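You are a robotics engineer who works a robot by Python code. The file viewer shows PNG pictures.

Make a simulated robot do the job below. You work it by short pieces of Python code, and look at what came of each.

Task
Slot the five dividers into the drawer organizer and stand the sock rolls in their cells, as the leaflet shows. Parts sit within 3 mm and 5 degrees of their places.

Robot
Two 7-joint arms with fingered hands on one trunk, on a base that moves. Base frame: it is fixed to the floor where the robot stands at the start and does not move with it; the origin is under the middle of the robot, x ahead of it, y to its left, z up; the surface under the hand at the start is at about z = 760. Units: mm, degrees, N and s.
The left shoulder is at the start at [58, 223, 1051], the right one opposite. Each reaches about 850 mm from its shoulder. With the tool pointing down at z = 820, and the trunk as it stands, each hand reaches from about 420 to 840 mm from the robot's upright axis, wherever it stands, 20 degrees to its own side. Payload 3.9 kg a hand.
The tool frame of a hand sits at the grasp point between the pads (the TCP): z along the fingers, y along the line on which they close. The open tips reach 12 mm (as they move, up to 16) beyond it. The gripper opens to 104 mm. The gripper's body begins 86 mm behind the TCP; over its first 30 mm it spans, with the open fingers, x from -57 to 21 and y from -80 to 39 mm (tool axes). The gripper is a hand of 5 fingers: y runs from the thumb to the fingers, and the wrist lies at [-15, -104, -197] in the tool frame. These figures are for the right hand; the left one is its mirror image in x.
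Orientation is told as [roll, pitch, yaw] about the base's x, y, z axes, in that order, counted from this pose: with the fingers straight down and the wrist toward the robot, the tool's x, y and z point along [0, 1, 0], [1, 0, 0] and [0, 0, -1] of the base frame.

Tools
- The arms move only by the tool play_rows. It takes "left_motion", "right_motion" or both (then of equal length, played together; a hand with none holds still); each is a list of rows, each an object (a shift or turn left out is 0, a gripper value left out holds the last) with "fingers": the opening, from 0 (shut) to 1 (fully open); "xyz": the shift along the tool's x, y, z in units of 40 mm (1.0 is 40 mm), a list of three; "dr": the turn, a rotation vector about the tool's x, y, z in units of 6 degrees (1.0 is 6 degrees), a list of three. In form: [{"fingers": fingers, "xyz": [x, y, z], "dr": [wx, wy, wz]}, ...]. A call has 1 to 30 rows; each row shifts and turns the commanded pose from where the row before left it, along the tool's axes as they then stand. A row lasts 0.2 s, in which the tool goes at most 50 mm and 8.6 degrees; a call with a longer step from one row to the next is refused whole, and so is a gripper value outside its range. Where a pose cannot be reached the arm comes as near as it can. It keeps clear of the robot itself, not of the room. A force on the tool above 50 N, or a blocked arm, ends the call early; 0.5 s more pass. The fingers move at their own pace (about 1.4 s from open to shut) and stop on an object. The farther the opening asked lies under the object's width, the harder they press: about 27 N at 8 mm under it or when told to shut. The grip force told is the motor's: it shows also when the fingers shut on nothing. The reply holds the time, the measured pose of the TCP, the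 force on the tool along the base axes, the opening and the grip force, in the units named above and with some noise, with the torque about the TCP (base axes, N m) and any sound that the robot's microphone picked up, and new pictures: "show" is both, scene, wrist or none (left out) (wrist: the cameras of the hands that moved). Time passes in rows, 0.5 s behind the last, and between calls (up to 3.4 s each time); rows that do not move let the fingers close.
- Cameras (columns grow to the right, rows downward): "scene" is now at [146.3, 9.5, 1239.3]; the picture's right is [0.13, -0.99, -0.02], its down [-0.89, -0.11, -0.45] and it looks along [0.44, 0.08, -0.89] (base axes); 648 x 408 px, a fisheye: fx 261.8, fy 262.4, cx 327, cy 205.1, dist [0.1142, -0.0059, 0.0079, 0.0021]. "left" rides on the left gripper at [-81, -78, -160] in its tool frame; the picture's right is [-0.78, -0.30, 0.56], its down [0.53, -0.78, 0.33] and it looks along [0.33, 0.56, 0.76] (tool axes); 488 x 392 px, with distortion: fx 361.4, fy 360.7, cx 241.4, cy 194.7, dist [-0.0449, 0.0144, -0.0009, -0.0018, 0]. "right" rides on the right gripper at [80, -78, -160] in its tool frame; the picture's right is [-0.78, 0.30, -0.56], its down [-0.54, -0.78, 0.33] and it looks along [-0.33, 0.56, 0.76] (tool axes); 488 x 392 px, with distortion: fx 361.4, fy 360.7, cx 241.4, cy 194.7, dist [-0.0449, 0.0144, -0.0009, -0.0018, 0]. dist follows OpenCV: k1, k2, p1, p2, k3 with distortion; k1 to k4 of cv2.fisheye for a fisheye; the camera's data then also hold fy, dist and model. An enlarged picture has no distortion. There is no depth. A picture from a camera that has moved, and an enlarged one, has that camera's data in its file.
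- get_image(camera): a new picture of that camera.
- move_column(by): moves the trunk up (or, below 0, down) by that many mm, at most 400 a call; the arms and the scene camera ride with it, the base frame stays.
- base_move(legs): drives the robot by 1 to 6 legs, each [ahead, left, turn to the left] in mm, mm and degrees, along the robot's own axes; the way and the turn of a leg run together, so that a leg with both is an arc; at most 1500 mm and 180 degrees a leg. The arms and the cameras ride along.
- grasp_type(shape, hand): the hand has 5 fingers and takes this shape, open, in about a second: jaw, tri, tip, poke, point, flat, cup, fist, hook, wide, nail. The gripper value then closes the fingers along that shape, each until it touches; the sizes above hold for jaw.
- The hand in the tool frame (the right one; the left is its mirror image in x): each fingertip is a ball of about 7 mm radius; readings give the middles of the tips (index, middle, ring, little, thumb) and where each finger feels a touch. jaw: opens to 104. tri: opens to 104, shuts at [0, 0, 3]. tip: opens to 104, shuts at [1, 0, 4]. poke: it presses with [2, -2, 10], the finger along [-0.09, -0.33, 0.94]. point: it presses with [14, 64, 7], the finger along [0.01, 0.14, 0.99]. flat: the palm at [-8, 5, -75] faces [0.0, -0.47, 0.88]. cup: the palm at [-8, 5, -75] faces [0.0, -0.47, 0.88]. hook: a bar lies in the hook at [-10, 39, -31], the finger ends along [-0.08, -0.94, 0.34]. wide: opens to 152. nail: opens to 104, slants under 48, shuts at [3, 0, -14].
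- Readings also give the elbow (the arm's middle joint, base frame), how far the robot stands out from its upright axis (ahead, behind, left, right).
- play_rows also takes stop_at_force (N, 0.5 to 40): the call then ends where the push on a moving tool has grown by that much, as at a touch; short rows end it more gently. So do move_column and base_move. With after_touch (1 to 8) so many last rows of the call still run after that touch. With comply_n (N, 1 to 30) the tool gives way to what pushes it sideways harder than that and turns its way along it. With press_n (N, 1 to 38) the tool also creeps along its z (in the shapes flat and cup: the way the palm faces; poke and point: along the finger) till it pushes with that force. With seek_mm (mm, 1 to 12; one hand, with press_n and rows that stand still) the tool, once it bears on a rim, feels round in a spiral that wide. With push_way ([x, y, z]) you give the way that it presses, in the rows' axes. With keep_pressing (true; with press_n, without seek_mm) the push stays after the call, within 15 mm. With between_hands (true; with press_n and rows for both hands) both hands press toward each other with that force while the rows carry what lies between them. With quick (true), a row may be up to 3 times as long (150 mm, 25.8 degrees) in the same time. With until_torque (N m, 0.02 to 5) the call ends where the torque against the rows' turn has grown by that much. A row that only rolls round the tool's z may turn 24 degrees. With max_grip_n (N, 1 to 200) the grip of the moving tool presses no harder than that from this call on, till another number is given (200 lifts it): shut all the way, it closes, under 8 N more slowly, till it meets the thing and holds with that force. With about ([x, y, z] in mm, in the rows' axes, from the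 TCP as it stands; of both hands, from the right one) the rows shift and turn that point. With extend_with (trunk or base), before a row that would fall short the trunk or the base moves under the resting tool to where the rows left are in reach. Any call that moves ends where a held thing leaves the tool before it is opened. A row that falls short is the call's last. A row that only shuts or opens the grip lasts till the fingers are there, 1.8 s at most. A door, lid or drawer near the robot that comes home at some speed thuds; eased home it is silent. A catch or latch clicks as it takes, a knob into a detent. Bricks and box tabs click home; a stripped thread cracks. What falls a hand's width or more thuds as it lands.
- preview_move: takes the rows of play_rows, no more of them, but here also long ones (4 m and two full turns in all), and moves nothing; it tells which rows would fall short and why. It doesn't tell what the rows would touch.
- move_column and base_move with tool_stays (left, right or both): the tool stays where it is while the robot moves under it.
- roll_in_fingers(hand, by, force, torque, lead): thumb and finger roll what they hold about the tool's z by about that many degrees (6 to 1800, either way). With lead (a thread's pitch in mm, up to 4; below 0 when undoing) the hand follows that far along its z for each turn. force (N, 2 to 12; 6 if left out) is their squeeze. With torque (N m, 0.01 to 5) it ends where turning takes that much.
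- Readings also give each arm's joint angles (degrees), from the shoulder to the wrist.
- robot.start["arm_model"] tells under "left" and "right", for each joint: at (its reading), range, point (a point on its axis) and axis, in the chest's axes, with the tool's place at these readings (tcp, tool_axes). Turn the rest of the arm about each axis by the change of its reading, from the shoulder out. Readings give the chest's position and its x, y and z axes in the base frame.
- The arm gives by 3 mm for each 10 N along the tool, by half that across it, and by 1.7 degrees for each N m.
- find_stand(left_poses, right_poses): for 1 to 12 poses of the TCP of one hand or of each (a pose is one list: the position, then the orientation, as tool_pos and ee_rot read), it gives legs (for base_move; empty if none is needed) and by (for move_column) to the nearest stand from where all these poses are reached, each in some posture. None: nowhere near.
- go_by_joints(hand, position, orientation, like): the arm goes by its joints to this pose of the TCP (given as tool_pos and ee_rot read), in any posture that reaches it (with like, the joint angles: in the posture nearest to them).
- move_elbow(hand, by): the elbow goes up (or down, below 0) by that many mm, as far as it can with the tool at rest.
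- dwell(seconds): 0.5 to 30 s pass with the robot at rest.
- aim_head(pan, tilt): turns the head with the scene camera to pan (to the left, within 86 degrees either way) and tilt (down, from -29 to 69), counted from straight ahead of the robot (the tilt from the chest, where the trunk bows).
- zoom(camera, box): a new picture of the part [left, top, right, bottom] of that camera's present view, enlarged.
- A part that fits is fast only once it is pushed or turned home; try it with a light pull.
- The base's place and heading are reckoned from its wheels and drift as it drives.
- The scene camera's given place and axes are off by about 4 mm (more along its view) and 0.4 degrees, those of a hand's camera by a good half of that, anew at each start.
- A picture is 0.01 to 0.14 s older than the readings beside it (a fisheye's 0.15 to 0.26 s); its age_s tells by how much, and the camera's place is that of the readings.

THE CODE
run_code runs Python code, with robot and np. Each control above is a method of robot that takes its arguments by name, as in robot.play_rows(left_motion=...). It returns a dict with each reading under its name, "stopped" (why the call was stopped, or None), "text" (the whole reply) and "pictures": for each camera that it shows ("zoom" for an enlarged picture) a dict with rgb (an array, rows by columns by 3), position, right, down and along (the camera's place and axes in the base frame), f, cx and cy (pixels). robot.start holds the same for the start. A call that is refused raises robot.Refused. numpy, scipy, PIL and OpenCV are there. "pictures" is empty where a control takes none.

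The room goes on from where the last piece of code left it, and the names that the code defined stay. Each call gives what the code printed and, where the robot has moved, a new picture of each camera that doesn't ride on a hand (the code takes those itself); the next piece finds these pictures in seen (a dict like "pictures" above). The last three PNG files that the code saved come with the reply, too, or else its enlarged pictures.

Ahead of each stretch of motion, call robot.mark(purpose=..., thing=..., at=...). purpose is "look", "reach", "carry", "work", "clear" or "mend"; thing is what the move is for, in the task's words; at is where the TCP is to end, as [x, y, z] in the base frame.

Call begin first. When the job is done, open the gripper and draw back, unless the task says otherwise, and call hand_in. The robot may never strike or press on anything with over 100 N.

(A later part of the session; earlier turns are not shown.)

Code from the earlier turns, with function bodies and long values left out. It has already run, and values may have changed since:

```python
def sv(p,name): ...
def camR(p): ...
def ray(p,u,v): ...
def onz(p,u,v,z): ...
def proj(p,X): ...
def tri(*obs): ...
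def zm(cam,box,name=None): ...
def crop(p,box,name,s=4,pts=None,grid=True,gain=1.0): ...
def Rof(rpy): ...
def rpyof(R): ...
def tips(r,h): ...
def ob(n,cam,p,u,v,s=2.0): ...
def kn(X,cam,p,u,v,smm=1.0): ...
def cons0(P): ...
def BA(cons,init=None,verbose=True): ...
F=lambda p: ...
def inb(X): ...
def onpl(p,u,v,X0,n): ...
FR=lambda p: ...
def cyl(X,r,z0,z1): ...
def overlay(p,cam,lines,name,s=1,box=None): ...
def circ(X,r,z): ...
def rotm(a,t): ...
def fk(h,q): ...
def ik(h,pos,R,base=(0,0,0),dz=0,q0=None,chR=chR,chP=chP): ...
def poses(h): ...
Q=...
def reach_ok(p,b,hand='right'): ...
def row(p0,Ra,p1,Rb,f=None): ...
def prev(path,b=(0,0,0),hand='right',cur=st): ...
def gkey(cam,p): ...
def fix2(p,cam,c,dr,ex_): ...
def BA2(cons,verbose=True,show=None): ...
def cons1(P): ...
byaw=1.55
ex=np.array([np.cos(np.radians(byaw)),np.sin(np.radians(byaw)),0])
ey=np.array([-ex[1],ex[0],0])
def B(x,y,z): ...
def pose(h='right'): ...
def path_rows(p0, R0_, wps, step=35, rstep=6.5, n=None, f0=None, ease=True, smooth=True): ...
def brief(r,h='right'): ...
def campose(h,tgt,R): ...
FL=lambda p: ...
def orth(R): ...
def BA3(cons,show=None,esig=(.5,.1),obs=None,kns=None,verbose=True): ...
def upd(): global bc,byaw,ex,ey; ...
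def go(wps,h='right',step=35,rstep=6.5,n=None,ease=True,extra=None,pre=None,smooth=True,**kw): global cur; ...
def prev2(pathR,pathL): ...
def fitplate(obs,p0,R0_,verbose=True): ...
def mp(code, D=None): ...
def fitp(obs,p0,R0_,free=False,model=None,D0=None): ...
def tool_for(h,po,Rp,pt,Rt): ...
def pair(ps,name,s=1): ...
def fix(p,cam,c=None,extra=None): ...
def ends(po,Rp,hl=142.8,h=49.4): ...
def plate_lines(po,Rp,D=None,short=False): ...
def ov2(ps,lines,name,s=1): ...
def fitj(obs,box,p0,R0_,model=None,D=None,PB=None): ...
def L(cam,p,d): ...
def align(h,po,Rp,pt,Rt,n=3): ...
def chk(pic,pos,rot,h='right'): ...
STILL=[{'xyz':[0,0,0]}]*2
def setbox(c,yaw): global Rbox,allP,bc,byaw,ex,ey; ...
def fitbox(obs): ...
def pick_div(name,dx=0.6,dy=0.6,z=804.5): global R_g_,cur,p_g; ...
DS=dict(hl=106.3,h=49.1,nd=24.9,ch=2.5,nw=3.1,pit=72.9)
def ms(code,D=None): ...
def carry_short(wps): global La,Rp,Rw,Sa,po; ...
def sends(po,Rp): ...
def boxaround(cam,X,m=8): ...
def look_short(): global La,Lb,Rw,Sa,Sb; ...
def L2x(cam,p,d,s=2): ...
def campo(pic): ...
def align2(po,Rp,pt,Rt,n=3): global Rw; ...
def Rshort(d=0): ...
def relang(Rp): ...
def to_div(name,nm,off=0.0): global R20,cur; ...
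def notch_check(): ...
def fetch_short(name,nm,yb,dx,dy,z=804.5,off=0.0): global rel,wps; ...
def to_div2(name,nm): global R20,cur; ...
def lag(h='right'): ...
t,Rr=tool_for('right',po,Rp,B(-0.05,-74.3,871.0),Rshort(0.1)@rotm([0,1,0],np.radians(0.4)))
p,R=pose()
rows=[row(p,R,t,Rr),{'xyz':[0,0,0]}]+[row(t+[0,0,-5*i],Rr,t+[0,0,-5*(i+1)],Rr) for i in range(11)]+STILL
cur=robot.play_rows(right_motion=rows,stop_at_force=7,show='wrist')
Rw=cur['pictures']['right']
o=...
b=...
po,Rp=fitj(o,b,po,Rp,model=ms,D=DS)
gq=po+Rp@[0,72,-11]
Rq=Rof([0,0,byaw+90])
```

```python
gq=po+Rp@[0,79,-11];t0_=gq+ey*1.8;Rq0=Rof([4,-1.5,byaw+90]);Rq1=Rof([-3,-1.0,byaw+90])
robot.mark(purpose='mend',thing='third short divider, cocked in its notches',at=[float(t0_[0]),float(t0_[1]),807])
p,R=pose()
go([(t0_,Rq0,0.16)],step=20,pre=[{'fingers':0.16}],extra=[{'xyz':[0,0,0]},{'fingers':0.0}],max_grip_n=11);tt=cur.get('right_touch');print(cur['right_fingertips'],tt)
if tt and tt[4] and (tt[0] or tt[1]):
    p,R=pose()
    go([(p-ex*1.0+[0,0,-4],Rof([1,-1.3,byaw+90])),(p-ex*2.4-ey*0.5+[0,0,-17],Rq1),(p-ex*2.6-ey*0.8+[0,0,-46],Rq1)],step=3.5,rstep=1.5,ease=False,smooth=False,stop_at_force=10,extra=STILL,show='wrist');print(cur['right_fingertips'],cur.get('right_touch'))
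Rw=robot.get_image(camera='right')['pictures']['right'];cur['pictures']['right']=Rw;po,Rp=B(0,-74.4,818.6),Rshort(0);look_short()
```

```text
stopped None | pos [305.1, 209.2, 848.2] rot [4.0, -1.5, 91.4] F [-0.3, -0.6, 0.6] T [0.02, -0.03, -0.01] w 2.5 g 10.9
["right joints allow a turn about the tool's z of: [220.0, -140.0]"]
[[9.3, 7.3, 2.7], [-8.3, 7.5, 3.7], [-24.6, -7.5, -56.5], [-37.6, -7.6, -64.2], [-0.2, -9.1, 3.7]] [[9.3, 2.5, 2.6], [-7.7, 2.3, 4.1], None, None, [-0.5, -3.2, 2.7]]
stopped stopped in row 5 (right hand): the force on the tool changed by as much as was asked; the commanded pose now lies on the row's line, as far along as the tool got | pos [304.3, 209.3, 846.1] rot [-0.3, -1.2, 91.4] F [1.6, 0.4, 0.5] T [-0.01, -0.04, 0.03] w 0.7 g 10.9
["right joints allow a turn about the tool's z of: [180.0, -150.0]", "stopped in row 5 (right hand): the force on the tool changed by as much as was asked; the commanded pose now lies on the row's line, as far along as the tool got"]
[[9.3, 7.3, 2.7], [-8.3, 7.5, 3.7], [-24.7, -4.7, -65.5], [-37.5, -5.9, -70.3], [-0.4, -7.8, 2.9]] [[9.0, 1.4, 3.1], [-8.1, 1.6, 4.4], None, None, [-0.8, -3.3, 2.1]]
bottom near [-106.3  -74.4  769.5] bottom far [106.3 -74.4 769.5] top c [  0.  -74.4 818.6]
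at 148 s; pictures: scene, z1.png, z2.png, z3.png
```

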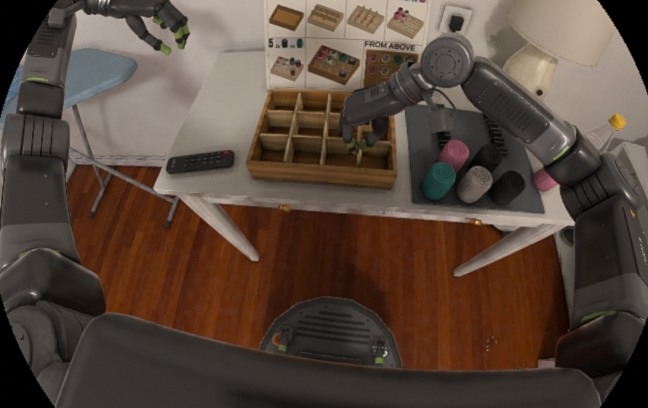

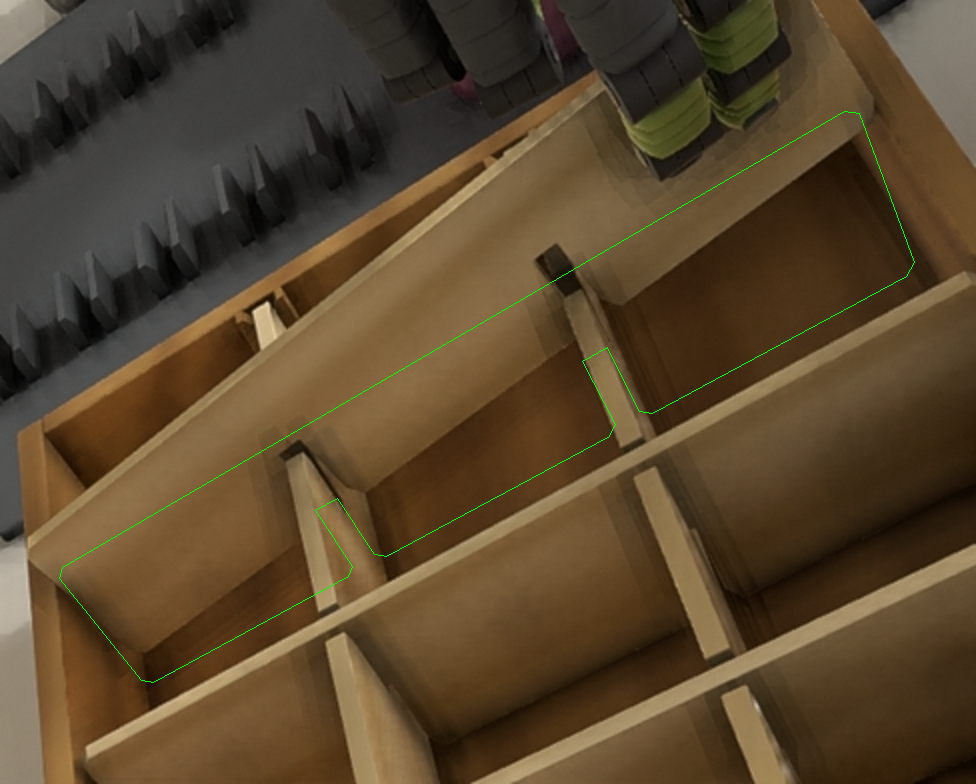

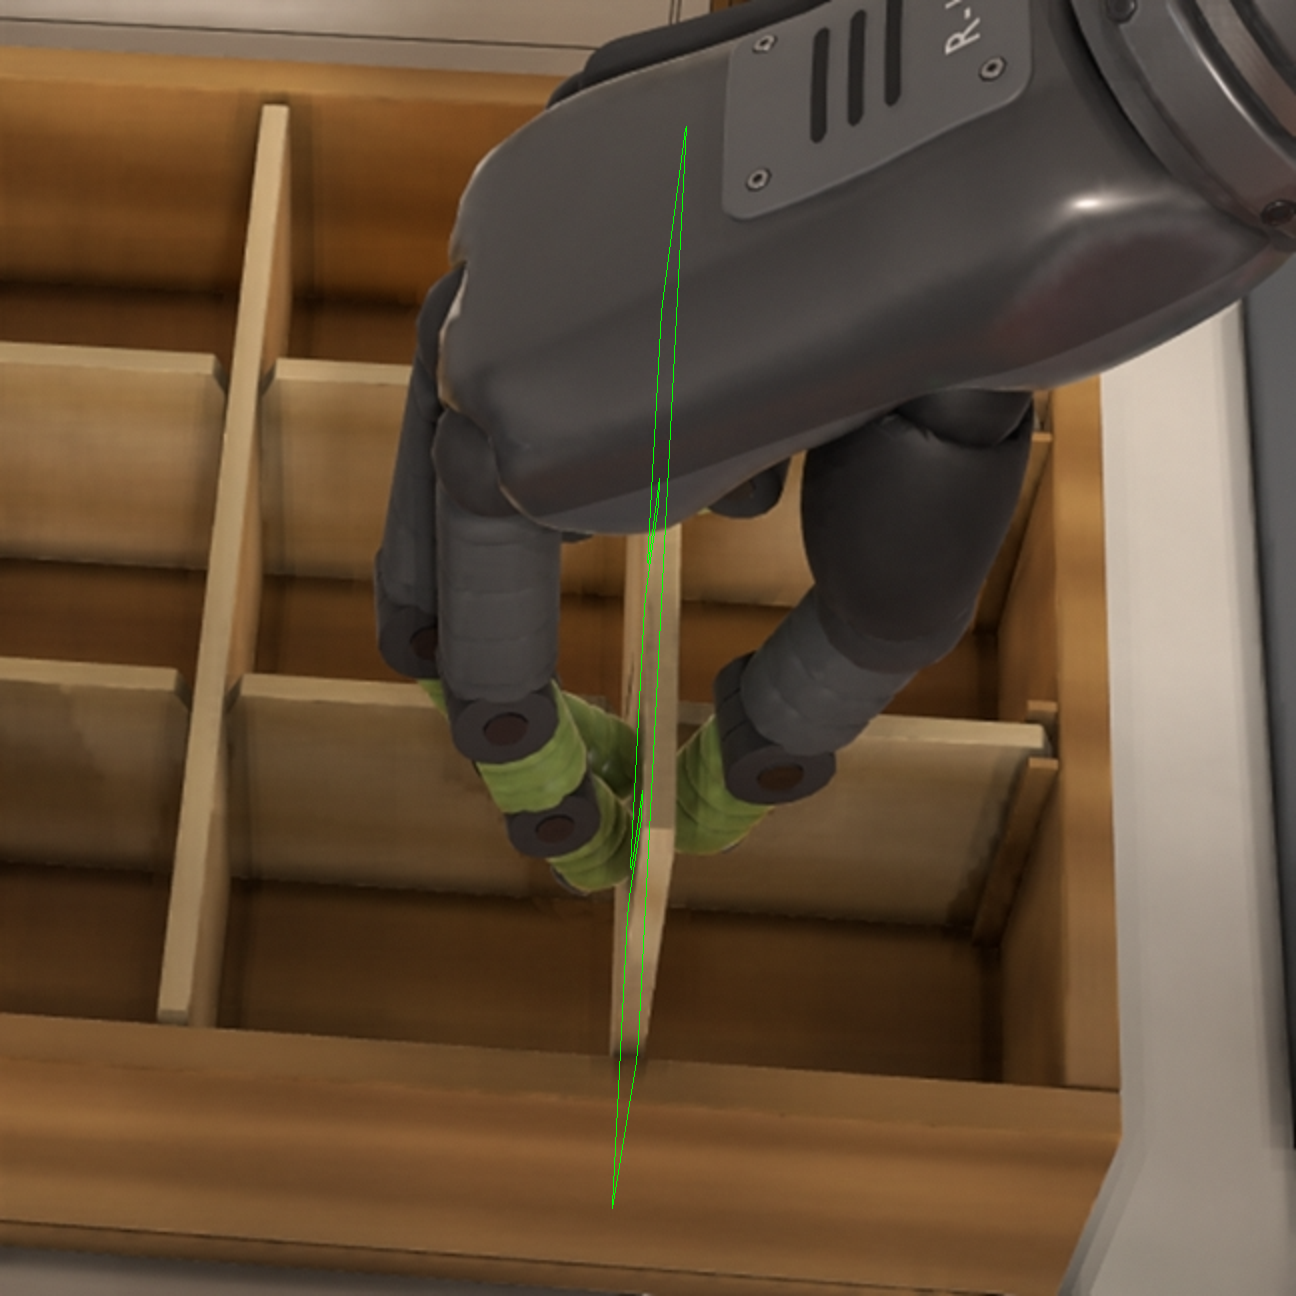

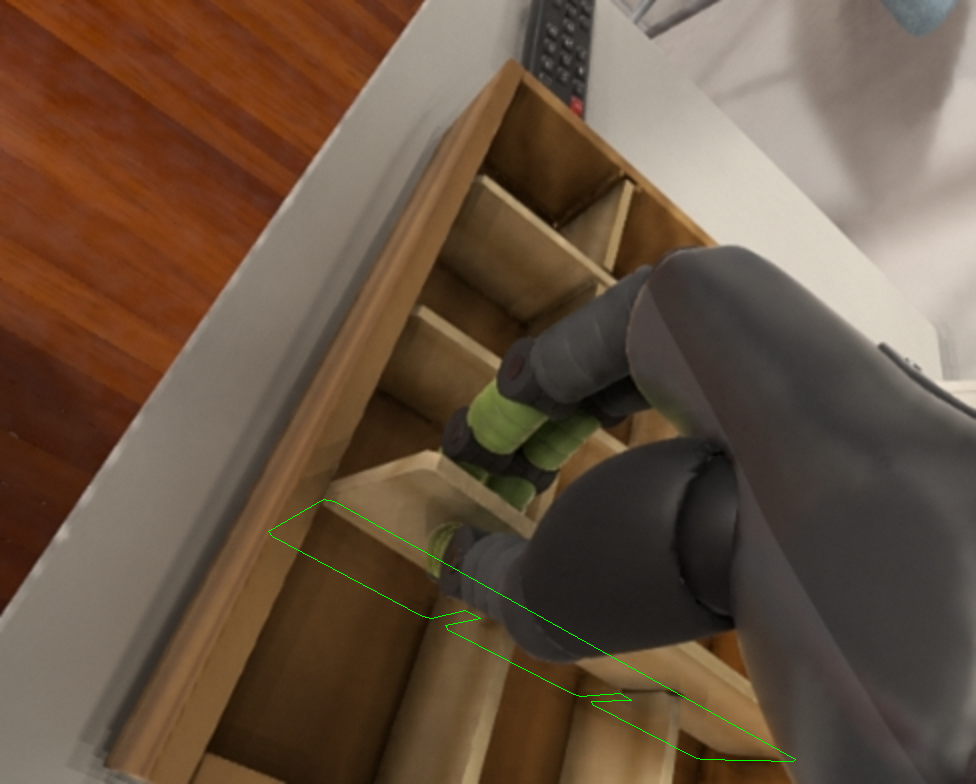

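```python
p,R=pose();Rq=Rof([-10,-1.2,byaw+90])
print(prev2([(p,Rq),(p+[0,0,-44],Rq)],[None,None]).split('\n')[0])
go([(p-ex*0.6+[0,0,2.5],Rof([-3,-1.2,byaw+90])),(p-ex*2.0+[0,0,3.5],Rq)],step=3,rstep=2.5,ease=False,smooth=False,stop_at_force=7,extra=STILL+STILL[:1],show='wrist');print(cur['right_fingertips'],cur.get('right_touch'),cur.get('right_mean force'))
Rw=cur['pictures']['right'];po,Rp=B(0.5,-74.4,856),Rshort(0)@rotm([1,0,0],np.radians(2));look_short()
```

```text
every row is in reach
stopped None | pos [301.8, 209.1, 850.6] rot [-10.4, -1.3, 91.8] F [-0.6, 0.3, -0.6] T [0.0, 0.01, -0.01] w 1.9 g 11.2
["right joints allow a turn about the tool's z of: [170.0, -160.0]"]
[[9.3, 7.3, 2.7], [-9.0, 5.6, 4.4], [-23.9, -5.4, -66.0], [-37.5, -5.9, -70.3], [-0.2, -9.7, 3.0]] [[8.7, 2.1, 2.8], [-9.6, 0.7, 2.5], None, None, [0.0, -3.3, 3.3]] [0.21, 0.0, -0.61]
bottom near [-107.4  -74.4  810.6] bottom far [105.  -74.4 803.2] top c [ 5.00e-01 -7.44e+01  8.56e+02]
at 150 s; pictures: scene, z1.png, z2.png, z3.png
```

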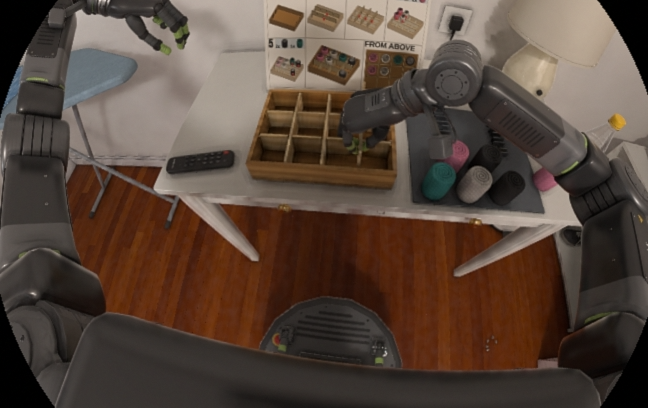

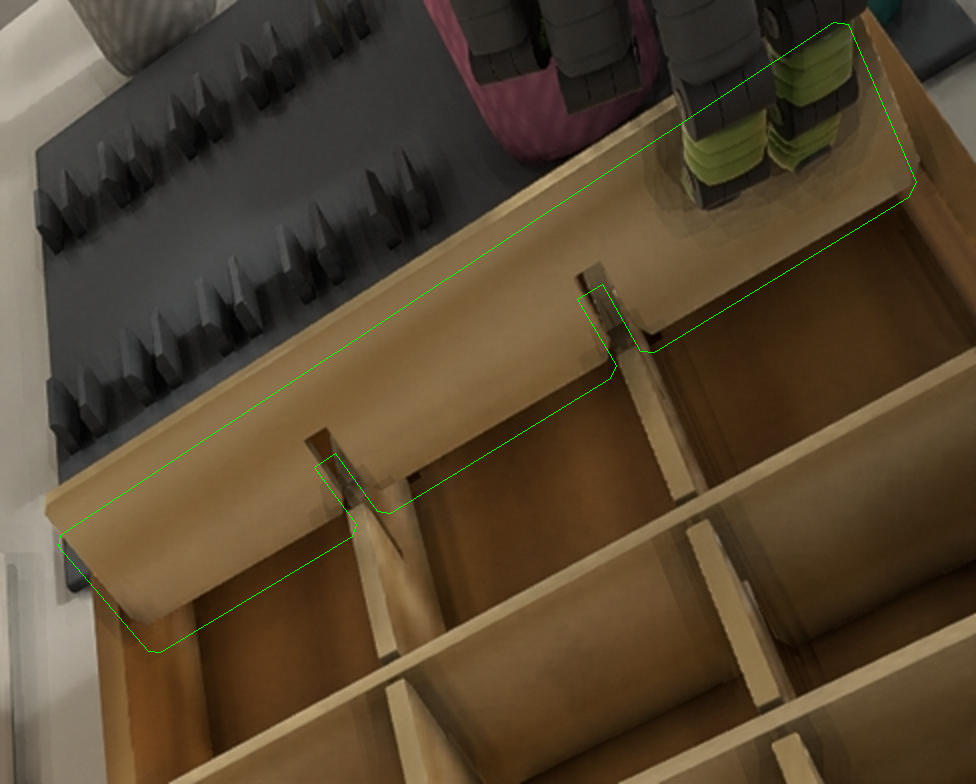

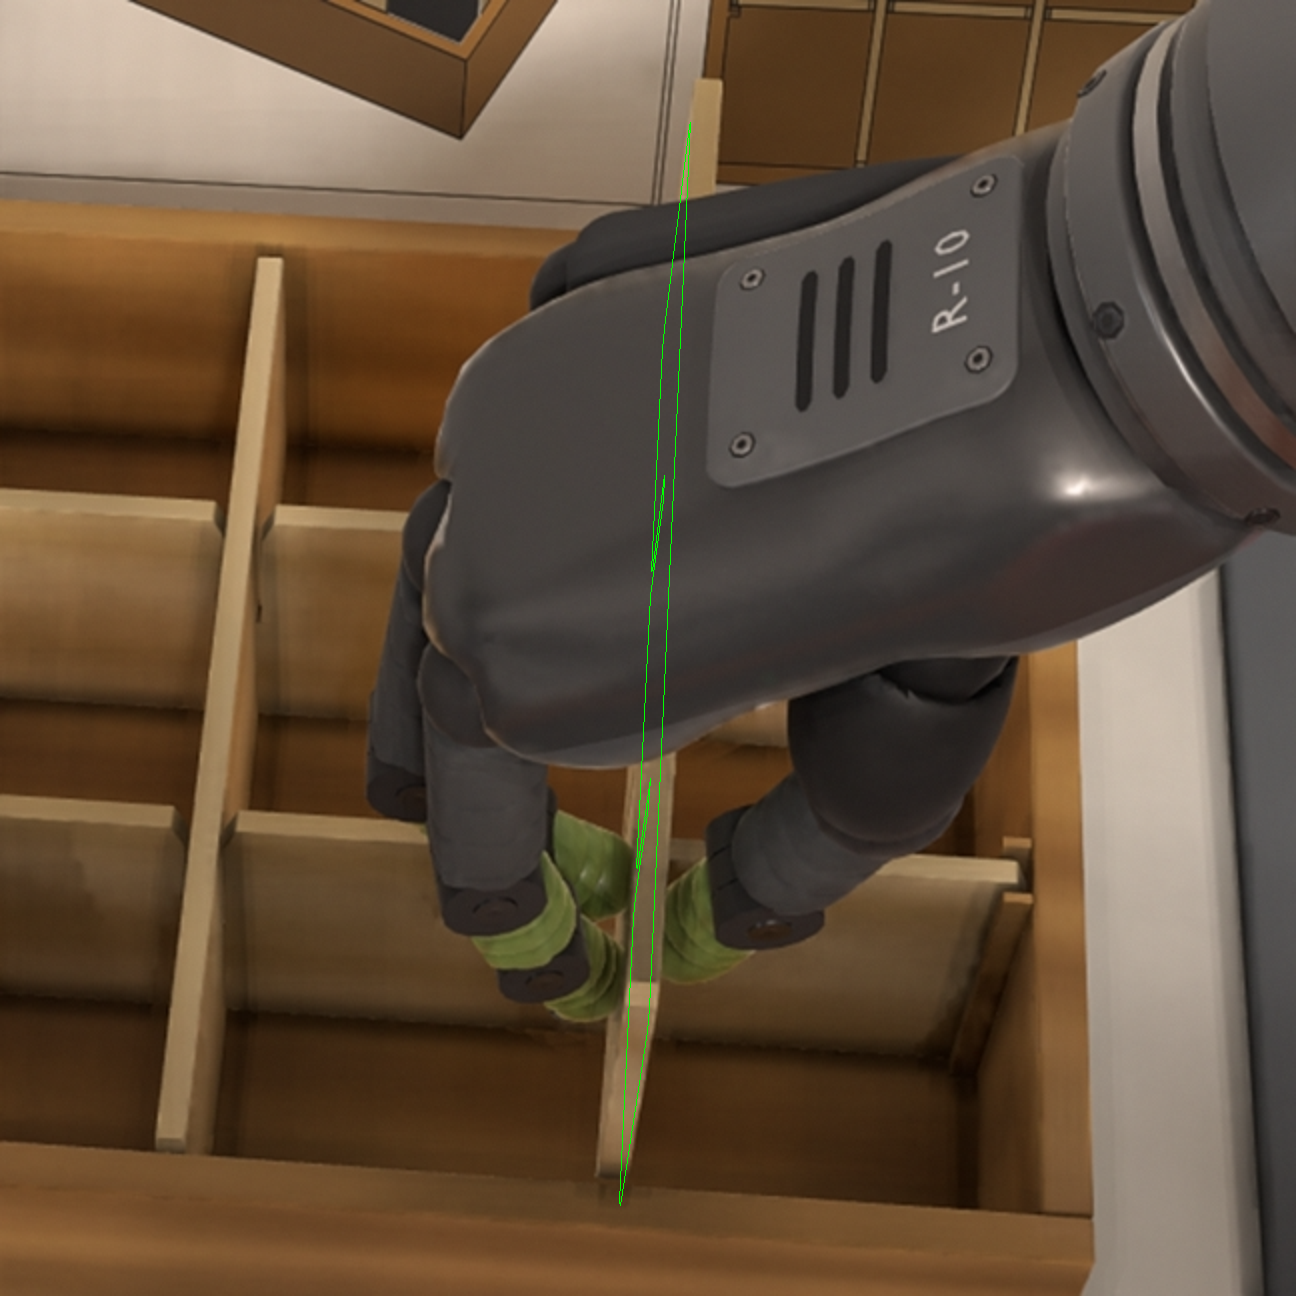

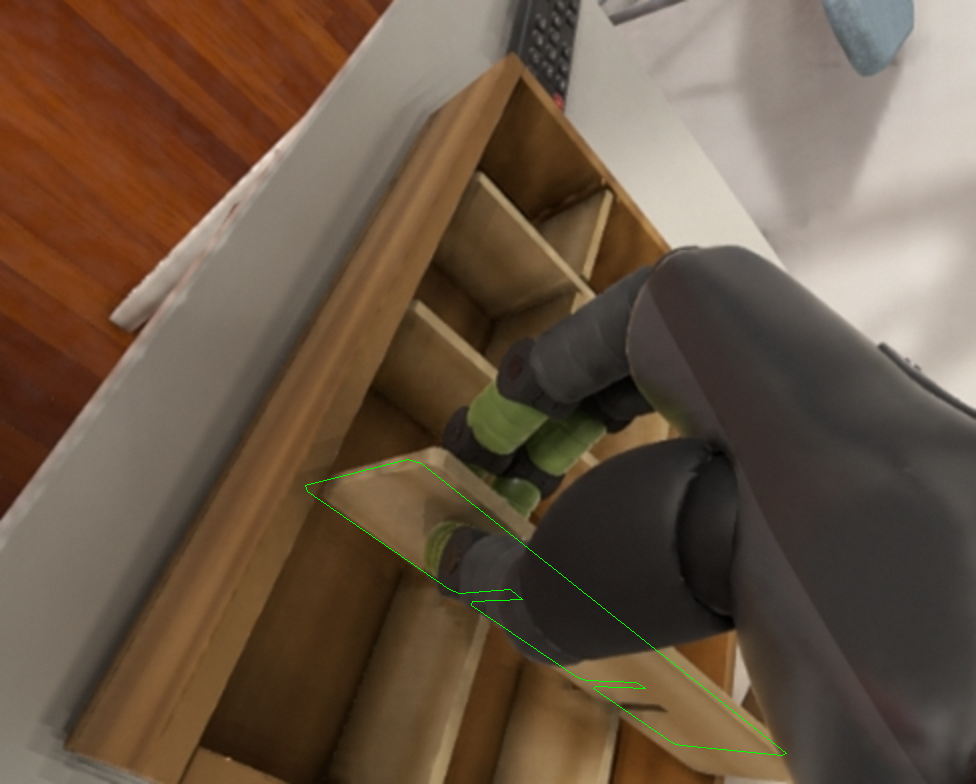

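```python
o=L2x('scene',Sa,dict(nTl=(658,984),fTl=(628,983),nUl=(658,1008),fTr=(697,78),nTr=(723,80)))\
 +L2x('left',La,dict(fVl=(919,163),fb1l=(601,260),fb1r=(576,274),ft1l=(655,334),fb2l=(326,427),fb2r=(305,439),ft2l=(384,487),fBr=(146,624),fUr=(46,513)))
b=L2x('scene',Sa,dict(nf2l=(215,501),nf2r=(275,505),nn2l=(173,806),nn2r=(238,811),gRn1=(1004,838),gRn0=(1004,894),boxNRi=(1043,1214)))+L2x('left',La,dict(nf2l=(386,685),nn2l=(686,526),nn1l=(773,741)))
po,Rp=fitj(o,b,po,Rp,model=ms,D=DS);sends(po,Rp);relang(Rp)
```

```text
origin [380.5 206.8 864.3] rpy [1.040e+00 8.000e-02 9.031e+01] rms mm 0.33 []
{'left': [0.6, -0.09, 0.12, -0.01, -0.05, 0.19], 'scene': [0.03, 0.03, -0.16, 0.01, -0.05, -0.05]}
bottom near [-107.   -75.6  817.2] bottom far [105.6 -80.1 813.3] top c [ 2.000e-01 -7.780e+01  8.643e+02]
rel [ 1.04  0.08 -1.21]
at 150 s; pictures: none, as the robot has not moved
```

```python
t,Rr=tool_for('right',po,Rp,B(0.35,-74.5,864.3),Rshort(0.0)@rotm([1,0,0],np.radians(1.0)));print(t.round(1),rpyof(Rr).round(2))
p,R=pose();Re=Rof([-7.5,rpyof(Rr)[1],rpyof(Rr)[2]])
go([(t,Rr),(t+[0,0,-25],Rr),(t+[0,0,-50],Re)],step=4,rstep=1.3,ease=False,smooth=False,stop_at_force=9,extra=STILL,show='wrist');print(cur['right_fingertips'],cur.get('right_touch'))
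Rw=cur['pictures']['right'];po,Rp=B(0,-74.4,818.6),Rshort(0);look_short()
```

```text
[301.8 210.7 850.5] [-10.44  -1.37  93.01]
stopped stopped in row 12 (right hand): the force on the tool changed by as much as was asked; the commanded pose now lies on the row's line, as far along as the tool got | pos [299.9, 211.2, 820.5] rot [-9.3, -1.1, 93.0] F [1.5, 0.0, 0.7] T [-0.02, -0.03, 0.05] w 1.9 g 10.7
["right joints allow a turn about the tool's z of: [170.0, -160.0]", "stopped in row 12 (right hand): the force on the tool changed by as much as was asked; the commanded pose now lies on the row's line, as far along as the tool got"]
[[7.9, 7.2, 2.3], [-9.8, 5.2, 3.0], [-23.9, -5.4, -66.0], [-37.5, -5.9, -70.3], [0.6, -8.1, 2.6]] [[9.2, 2.0, 3.7], [-7.6, 1.4, 2.9], None, None, [0.8, -4.1, 3.2]]
bottom near [-106.3  -74.4  769.5] bottom far [106.3 -74.4 769.5] top c [  0.  -74.4 818.6]
at 152 s; pictures: scene, z1.png, z2.png, z3.png
```

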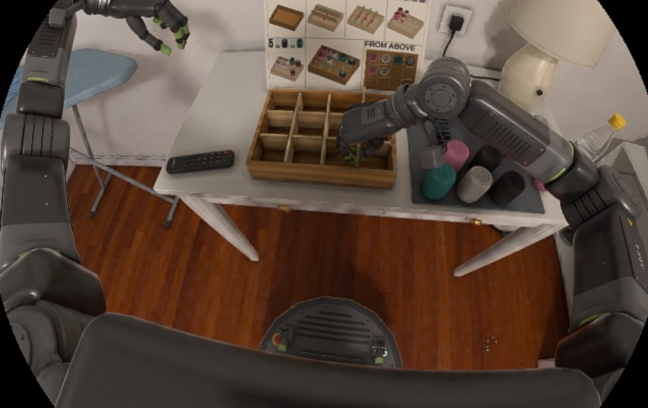

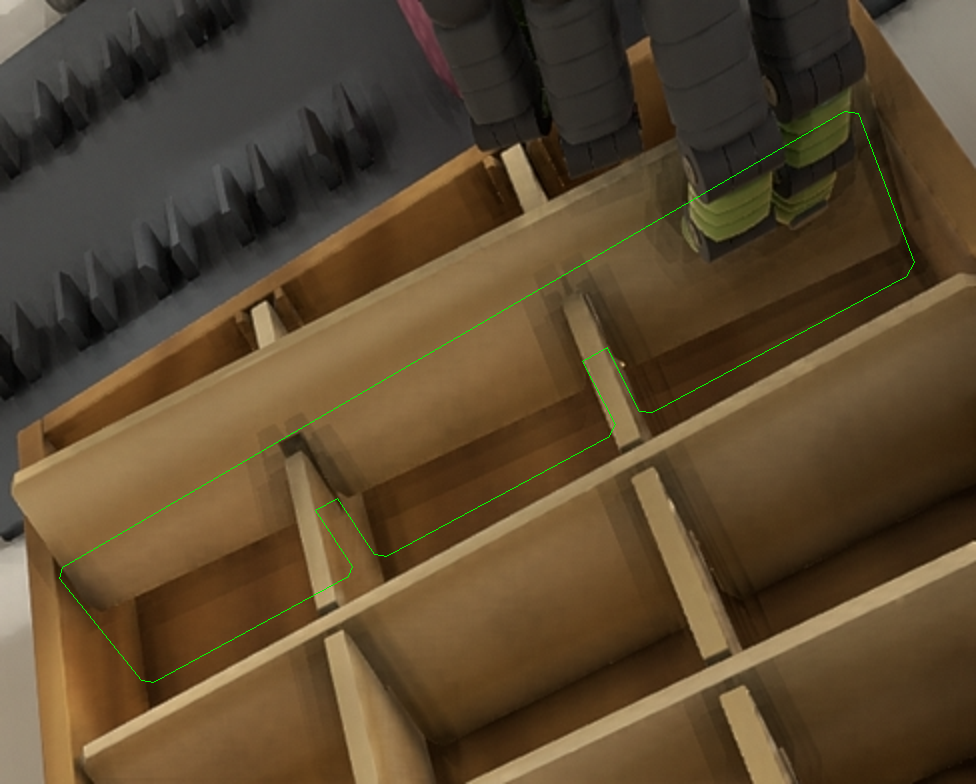

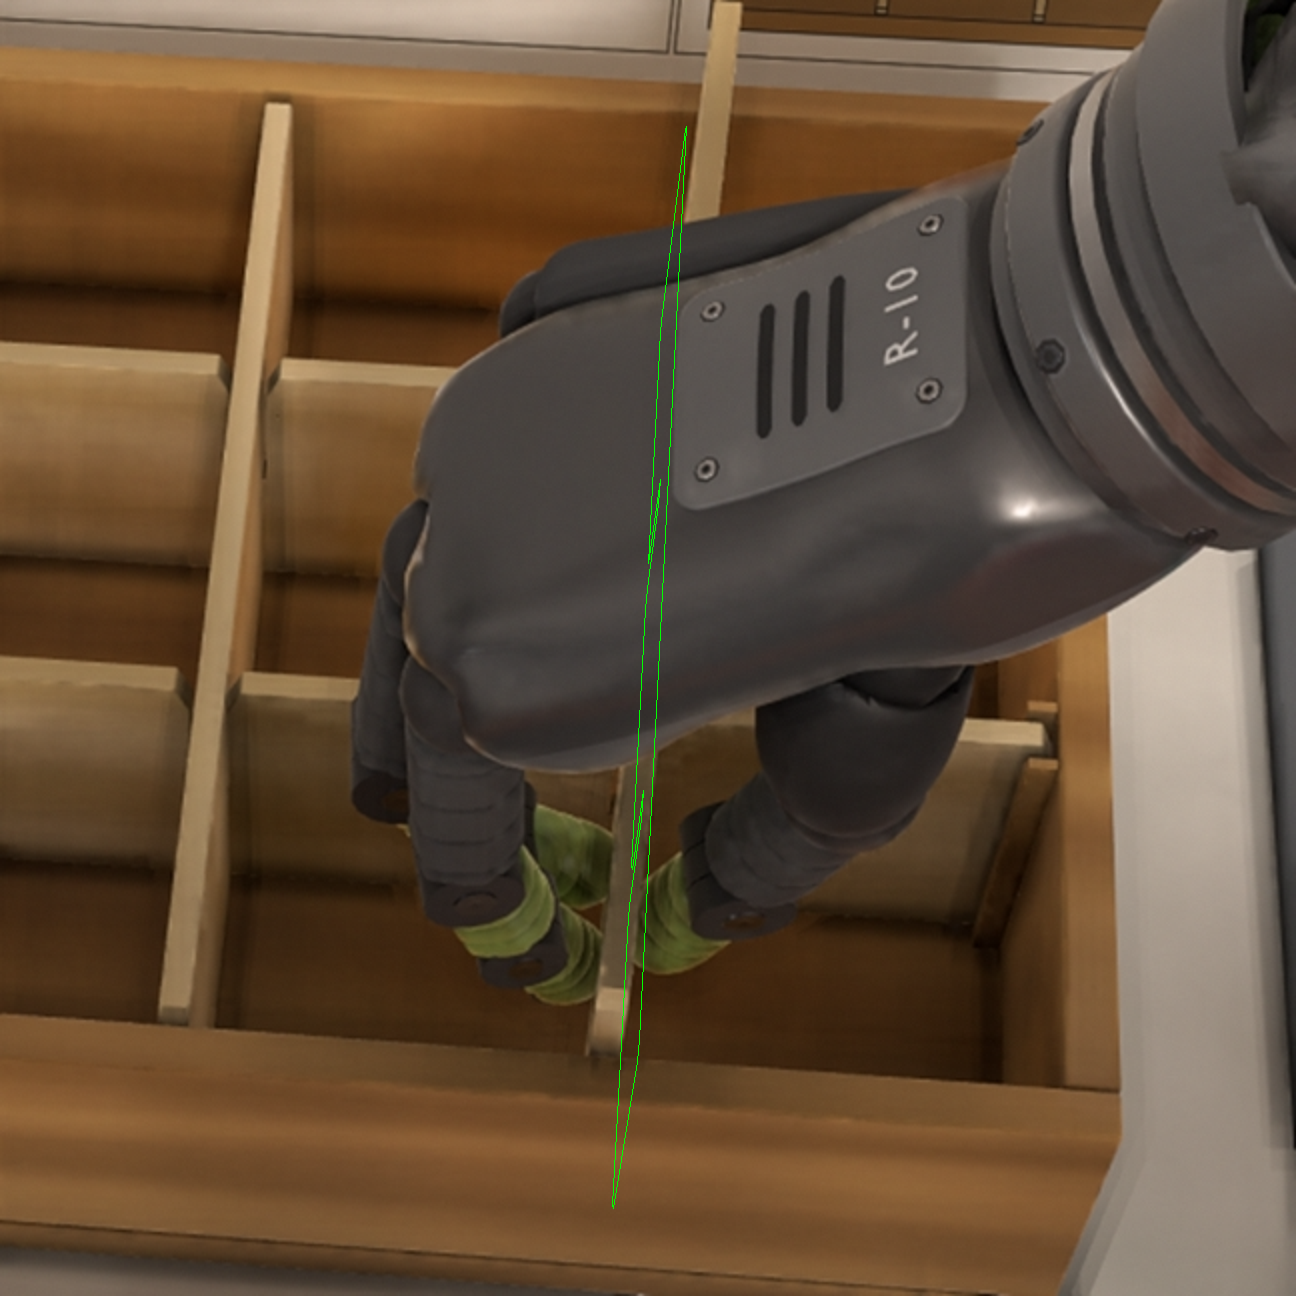

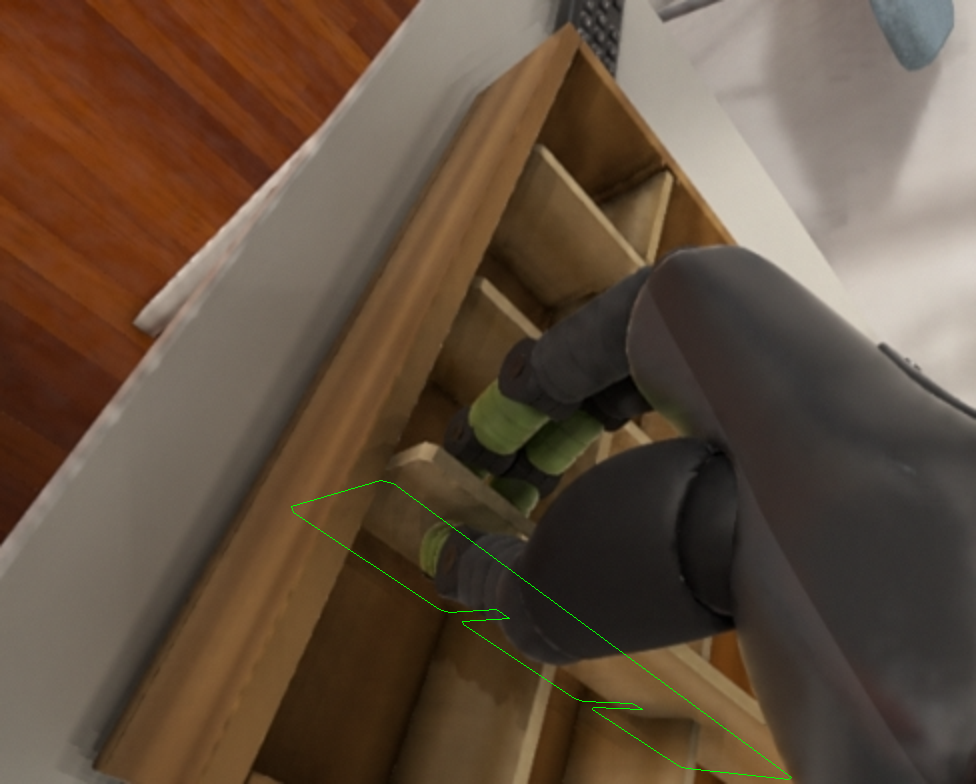

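```python
o=L2x('scene',Sa,dict(nTl=(629,987),fTl=(600,986),fTr=(716,1),nTr=(742,3)))\
 +L2x('left',La,dict(fb2l=(300,431),fb2r=(279,441),ft2l=(352,496),fBr=(106,609),fUr=(12,492)))+L2x('right',Rw,dict(fTl=(441,447),nTl=(432,461),fUl=(425,442)))
b=L2x('scene',Sa,dict(nf2l=(220,354),nf2r=(283,358),nn2l=(178,668),nn2r=(245,673),gRn1=(1029,702),gRn0=(1029,759),boxNRi=(1068,1085)))+L2x('left',La,dict(nf2l=(324,638),nn2l=(633,477),nn1l=(721,696),boxFR=(17,434),boxFRi=(45,433),gRf1=(236,321),gRf0=(275,297)))+L2x('right',Rw,dict(boxNL=(570,24),boxNLi=(576,52)))
po,Rp=fitj(o,b,B(0,-75,842),Rshort()@rotm([1,0,0],np.radians(-4.5)),model=ms,D=DS);sends(po,Rp);relang(Rp);print(inb(pose()[0]))
```

```text
origin [377.9 207.8 841.6] rpy [-3.5  -0.6  88.83] rms mm 0.34 []
{'left': [0.8, -0.48, 0.11, 0.02, -0.08, 0.04], 'right': [-0.38, 0.6, 0.34, 0.17, 0.01, 0.02], 'scene': [0.16, 0.02, -0.15, -0.0, -0.0, -0.01]}
bottom near [-105.3  -71.4  786.1] bottom far [106.6 -81.5 799.1] top c [ -2.4 -76.8 841.6]
rel [-3.5  -0.6  -2.69]
[-80.3 -71.3 820.5]
at 152 s; pictures: none, as the robot has not moved
```

```python
import inspect
print(pose('right'), STILL)
```

```text
(array([299.9, 211.2, 820.5]), array([[-0.98566563, -0.05232631,  0.16039084],
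       [-0.04854991,  0.9984455 ,  0.02737683],
       [-0.16157404,  0.01919744, -0.98667385]])) [{'xyz': [0, 0, 0]}, {'xyz': [0, 0, 0]}]
at 152 s; pictures: none, as the robot has not moved
```

```python
print(cur['right_tool_pos'],cur['right_ee_rot'],cur['right_force'],cur['right_ft_torque'],cur['right_width'],cur['right_grasp_force'])
print(cur['right_fingertips'])
look_short(); relang(Rp); print(DS)
lag()
```

```text
[299.9, 211.2, 820.5] [-9.3, -1.1, 93.0] [1.5, 0.0, 0.7] [-0.02, -0.03, 0.05] 1.9 10.7
[[7.9, 7.2, 2.3], [-9.8, 5.2, 3.0], [-23.9, -5.4, -66.0], [-37.5, -5.9, -70.3], [0.6, -8.1, 2.6]]
bottom near [-105.3  -71.4  786.1] bottom far [106.6 -81.5 799.1] top c [ -2.4 -76.8 841.6]
rel [-3.5  -0.6  -2.69]
{'hl': 106.1, 'h': 49.5, 'nd': 24.7, 'ch': 2.5, 'nw': 3.15, 'pit': 73.0}
measured - commanded [-1.2 -0.1  0.6] [0.9 0.8 0.3]
at 152 s; pictures: scene, z1.png, z2.png, z3.png
```

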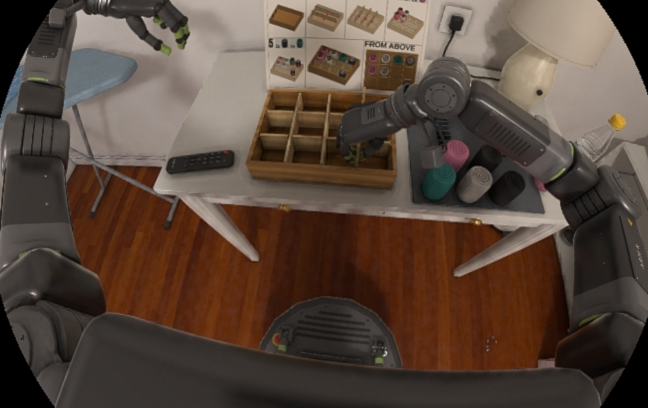

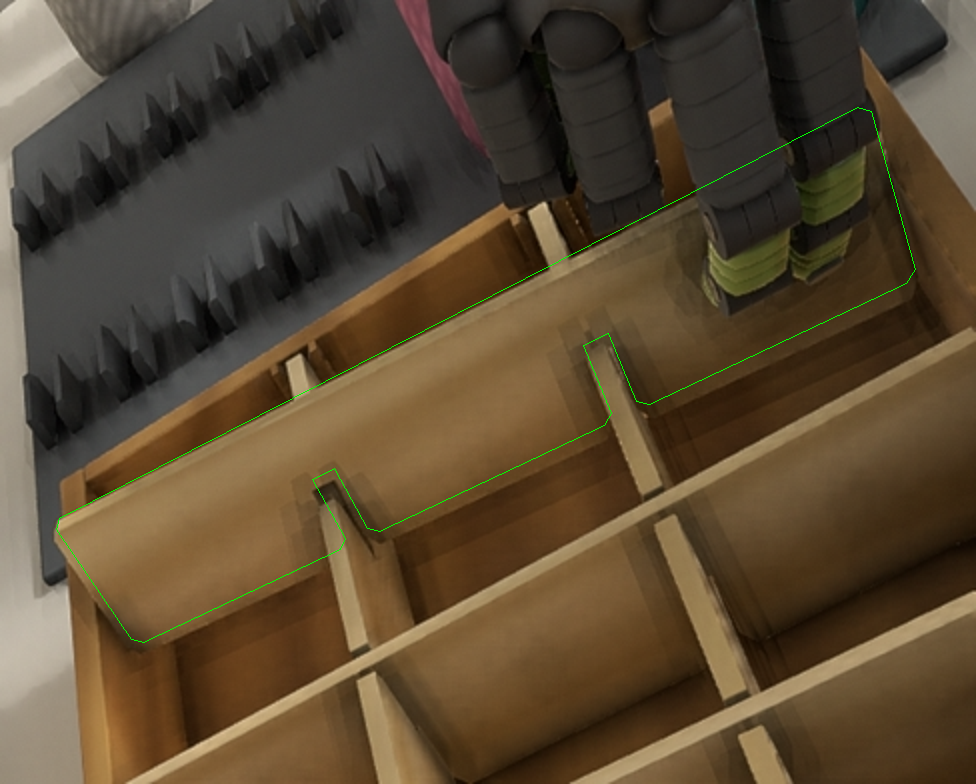

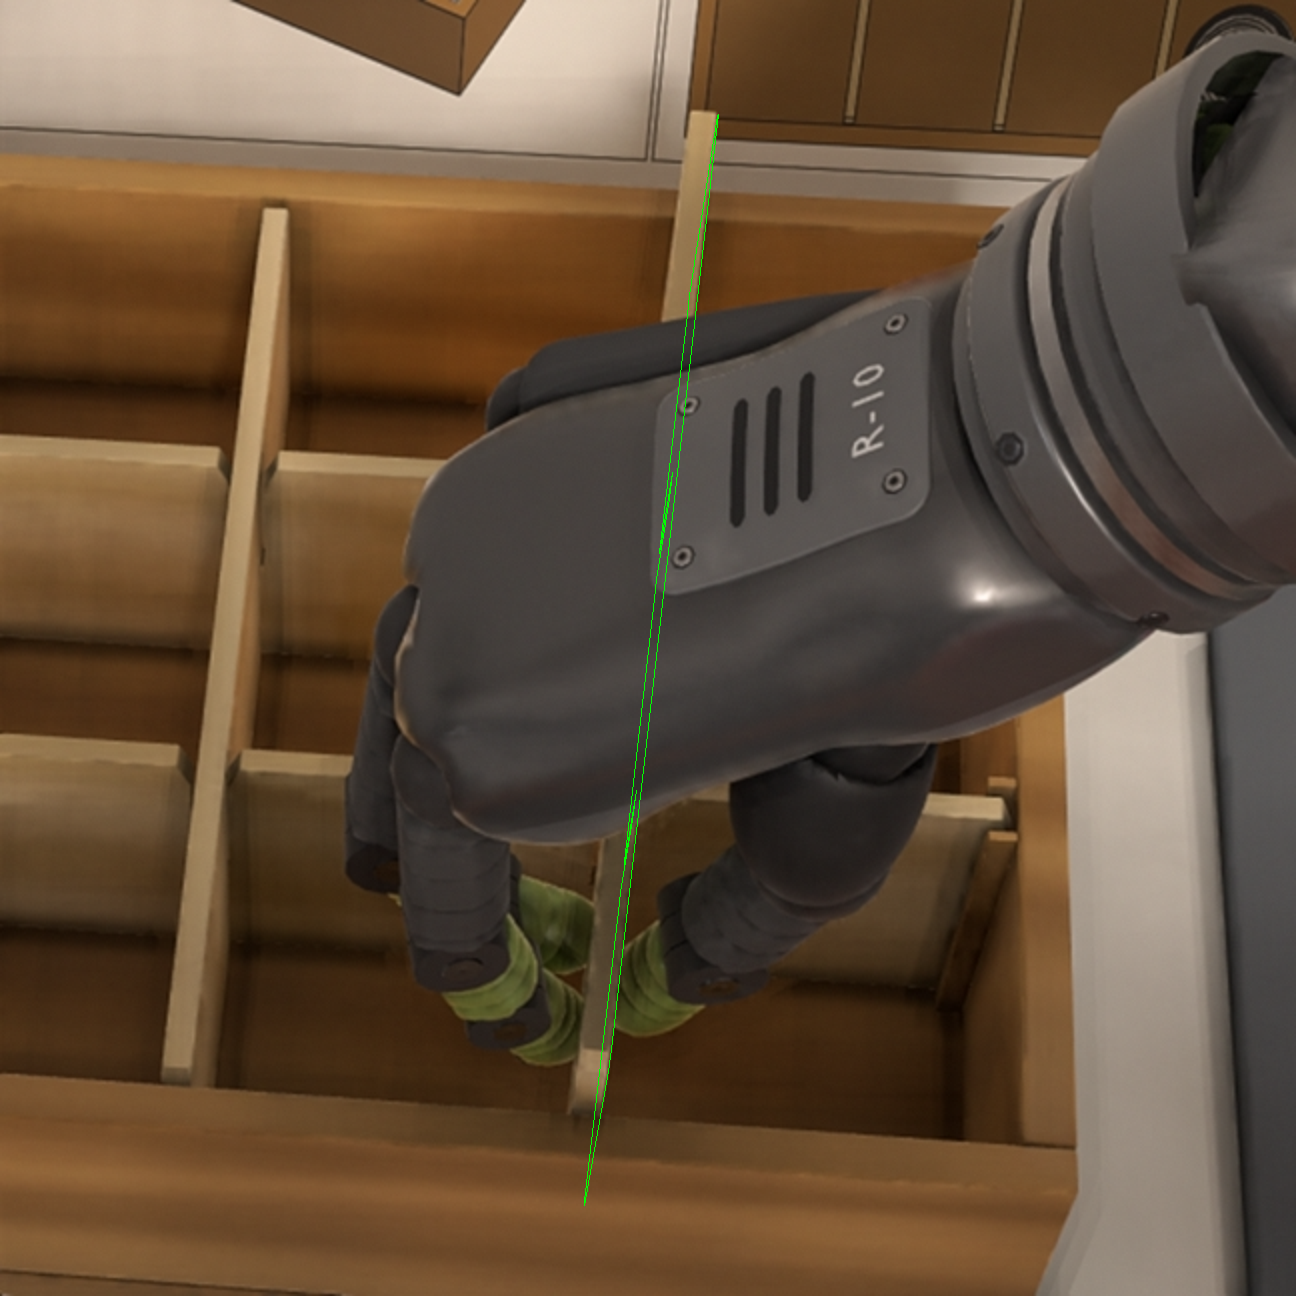

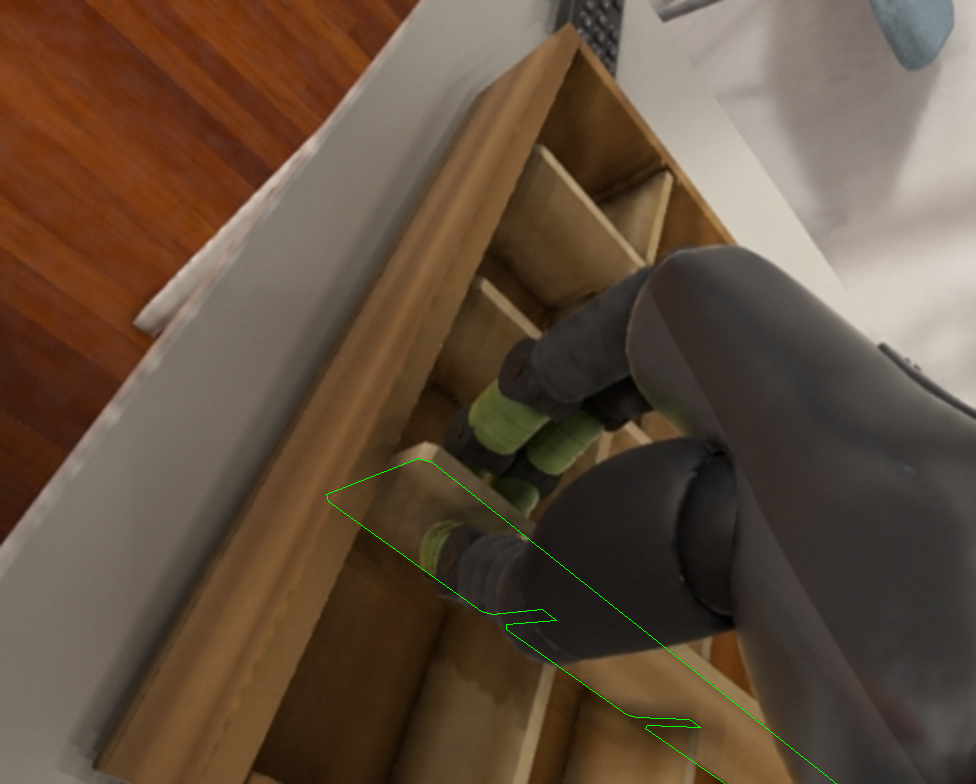

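```python
Rt=Rshort()@rotm([1,0,0],np.radians(-3.0))
pt=B(-2.0,-74.6,843.5)
tp,tR=tool_for('right',po,Rp,pt,Rt);print(tp,inb(tp),rpyof(tR))
p0,R0=pose('right')
robot.mark(purpose='mend',thing='third short divider: line its far notch up with the slot',at=[float(x) for x in tp])
go([(tp,tR)],n=4,extra=STILL,stop_at_force=9,show='wrist')
p1,R1=pose('right');Q=R1@R0.T;po=p1+Q@(po-p0);Rp=Q@Rp
look_short();relang(Rp)
```

```text
[299.96860658 209.48923049 823.03467733] [-80.2 -73.  823. ] [-8.76000734 -0.53814596 95.68661766]
Traceback (most recent call last):
  File "code114", line 6, in <module>
    go([(tp,tR)],n=4,extra=STILL,stop_at_force=9,show='wrist')
    ~~^^^^^^^^^^^^^^^^^^^^^^^^^^^^^^^^^^^^^^^^^^^^^^^^^^^^^^^^
  File "code32", line 17, in go
    cur=robot.play_rows(**{h+'_motion':rows},**kw);brief(cur,h);return cur
Refused: row 2 steps farther than a row can; nothing moved
at 152 s; pictures: scene
```

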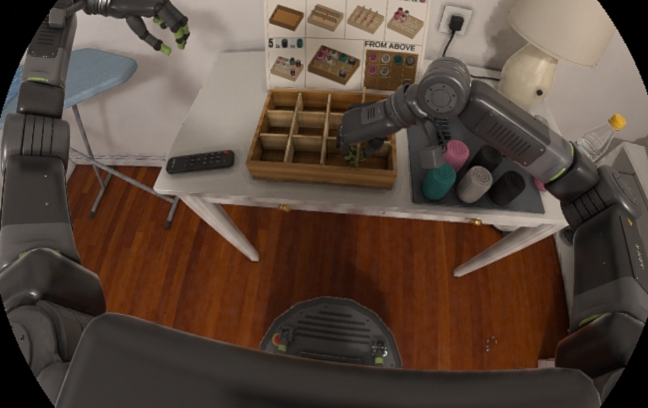

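```python
R0=np.array([[0,1,0],[1,0,0],[0,0,-1.]]).T
print(pose('right'))
names=set()
for k,f in list(globals().items()):
    if inspect.isfunction(f): names|={n for n in f.__code__.co_names if n in globals() and not inspect.isfunction(globals()[n]) and not inspect.ismodule(globals()[n])}
print(sorted(names))
```

```text
(array([299.9, 211.2, 820.5]), array([[-0.98566563, -0.05232631,  0.16039084],
       [-0.04854991,  0.9984455 ,  0.02737683],
       [-0.16157404,  0.01919744, -0.98667385]]))
['AM', 'BM', 'CAMS', 'DIM', 'DIV', 'DS', 'KN', 'La', 'NP', 'OBS', 'P', 'PchipInterpolator', 'R0', 'R20', 'R_g_', 'Rbox', 'Rot', 'Rp', 'Rw', 'SHOT', 'STILL', 'Sa', 'allD', 'allP', 'bc', 'byaw', 'cal', 'cur', 'drift', 'ex', 'ey', 'ez', 'p_g', 'po', 'rel', 'robot', 'wps']
at 152 s; pictures: none, as the robot has not moved
```

```python
Rt=Rshort()@rotm([1,0,0],np.radians(-3.0))
pt=B(-2.0,-74.6,843.5)
tp,tR=tool_for('right',po,Rp,pt,Rt);print(tp,inb(tp),rpyof(tR))
pa_,Ra_=pose('right')
robot.mark(purpose='mend',thing='third short divider: line its far notch up with the slot',at=[float(x) for x in tp])
go([(tp,tR)],n=4,extra=STILL,stop_at_force=9,show='wrist')
pb_,Rb_=pose('right');Q=Rb_@Ra_.T;po=pb_+Q@(po-pa_);Rp=Q@Rp
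look_short();relang(Rp)
```

```text
[299.96860658 209.48923049 823.03467733] [-80.2 -73.  823. ] [-8.76000734 -0.53814596 95.68661766]
stopped None | pos [302.8, 209.2, 822.7] rot [-8.6, -1.1, 95.5] F [-0.4, -0.9, 0.2] T [-0.02, 0.04, -0.01] w 1.2 g 10.8
["right joints allow a turn about the tool's z of: [110.0, -160.0]"]
bottom near [-102.9  -74.6  788.6] bottom far [109.5 -75.3 799. ] top c [  0.9 -75.4 842.9]
rel [-2.8  -0.55 -0.19]
at 154 s; pictures: scene, z1.png, z2.png, z3.png
```

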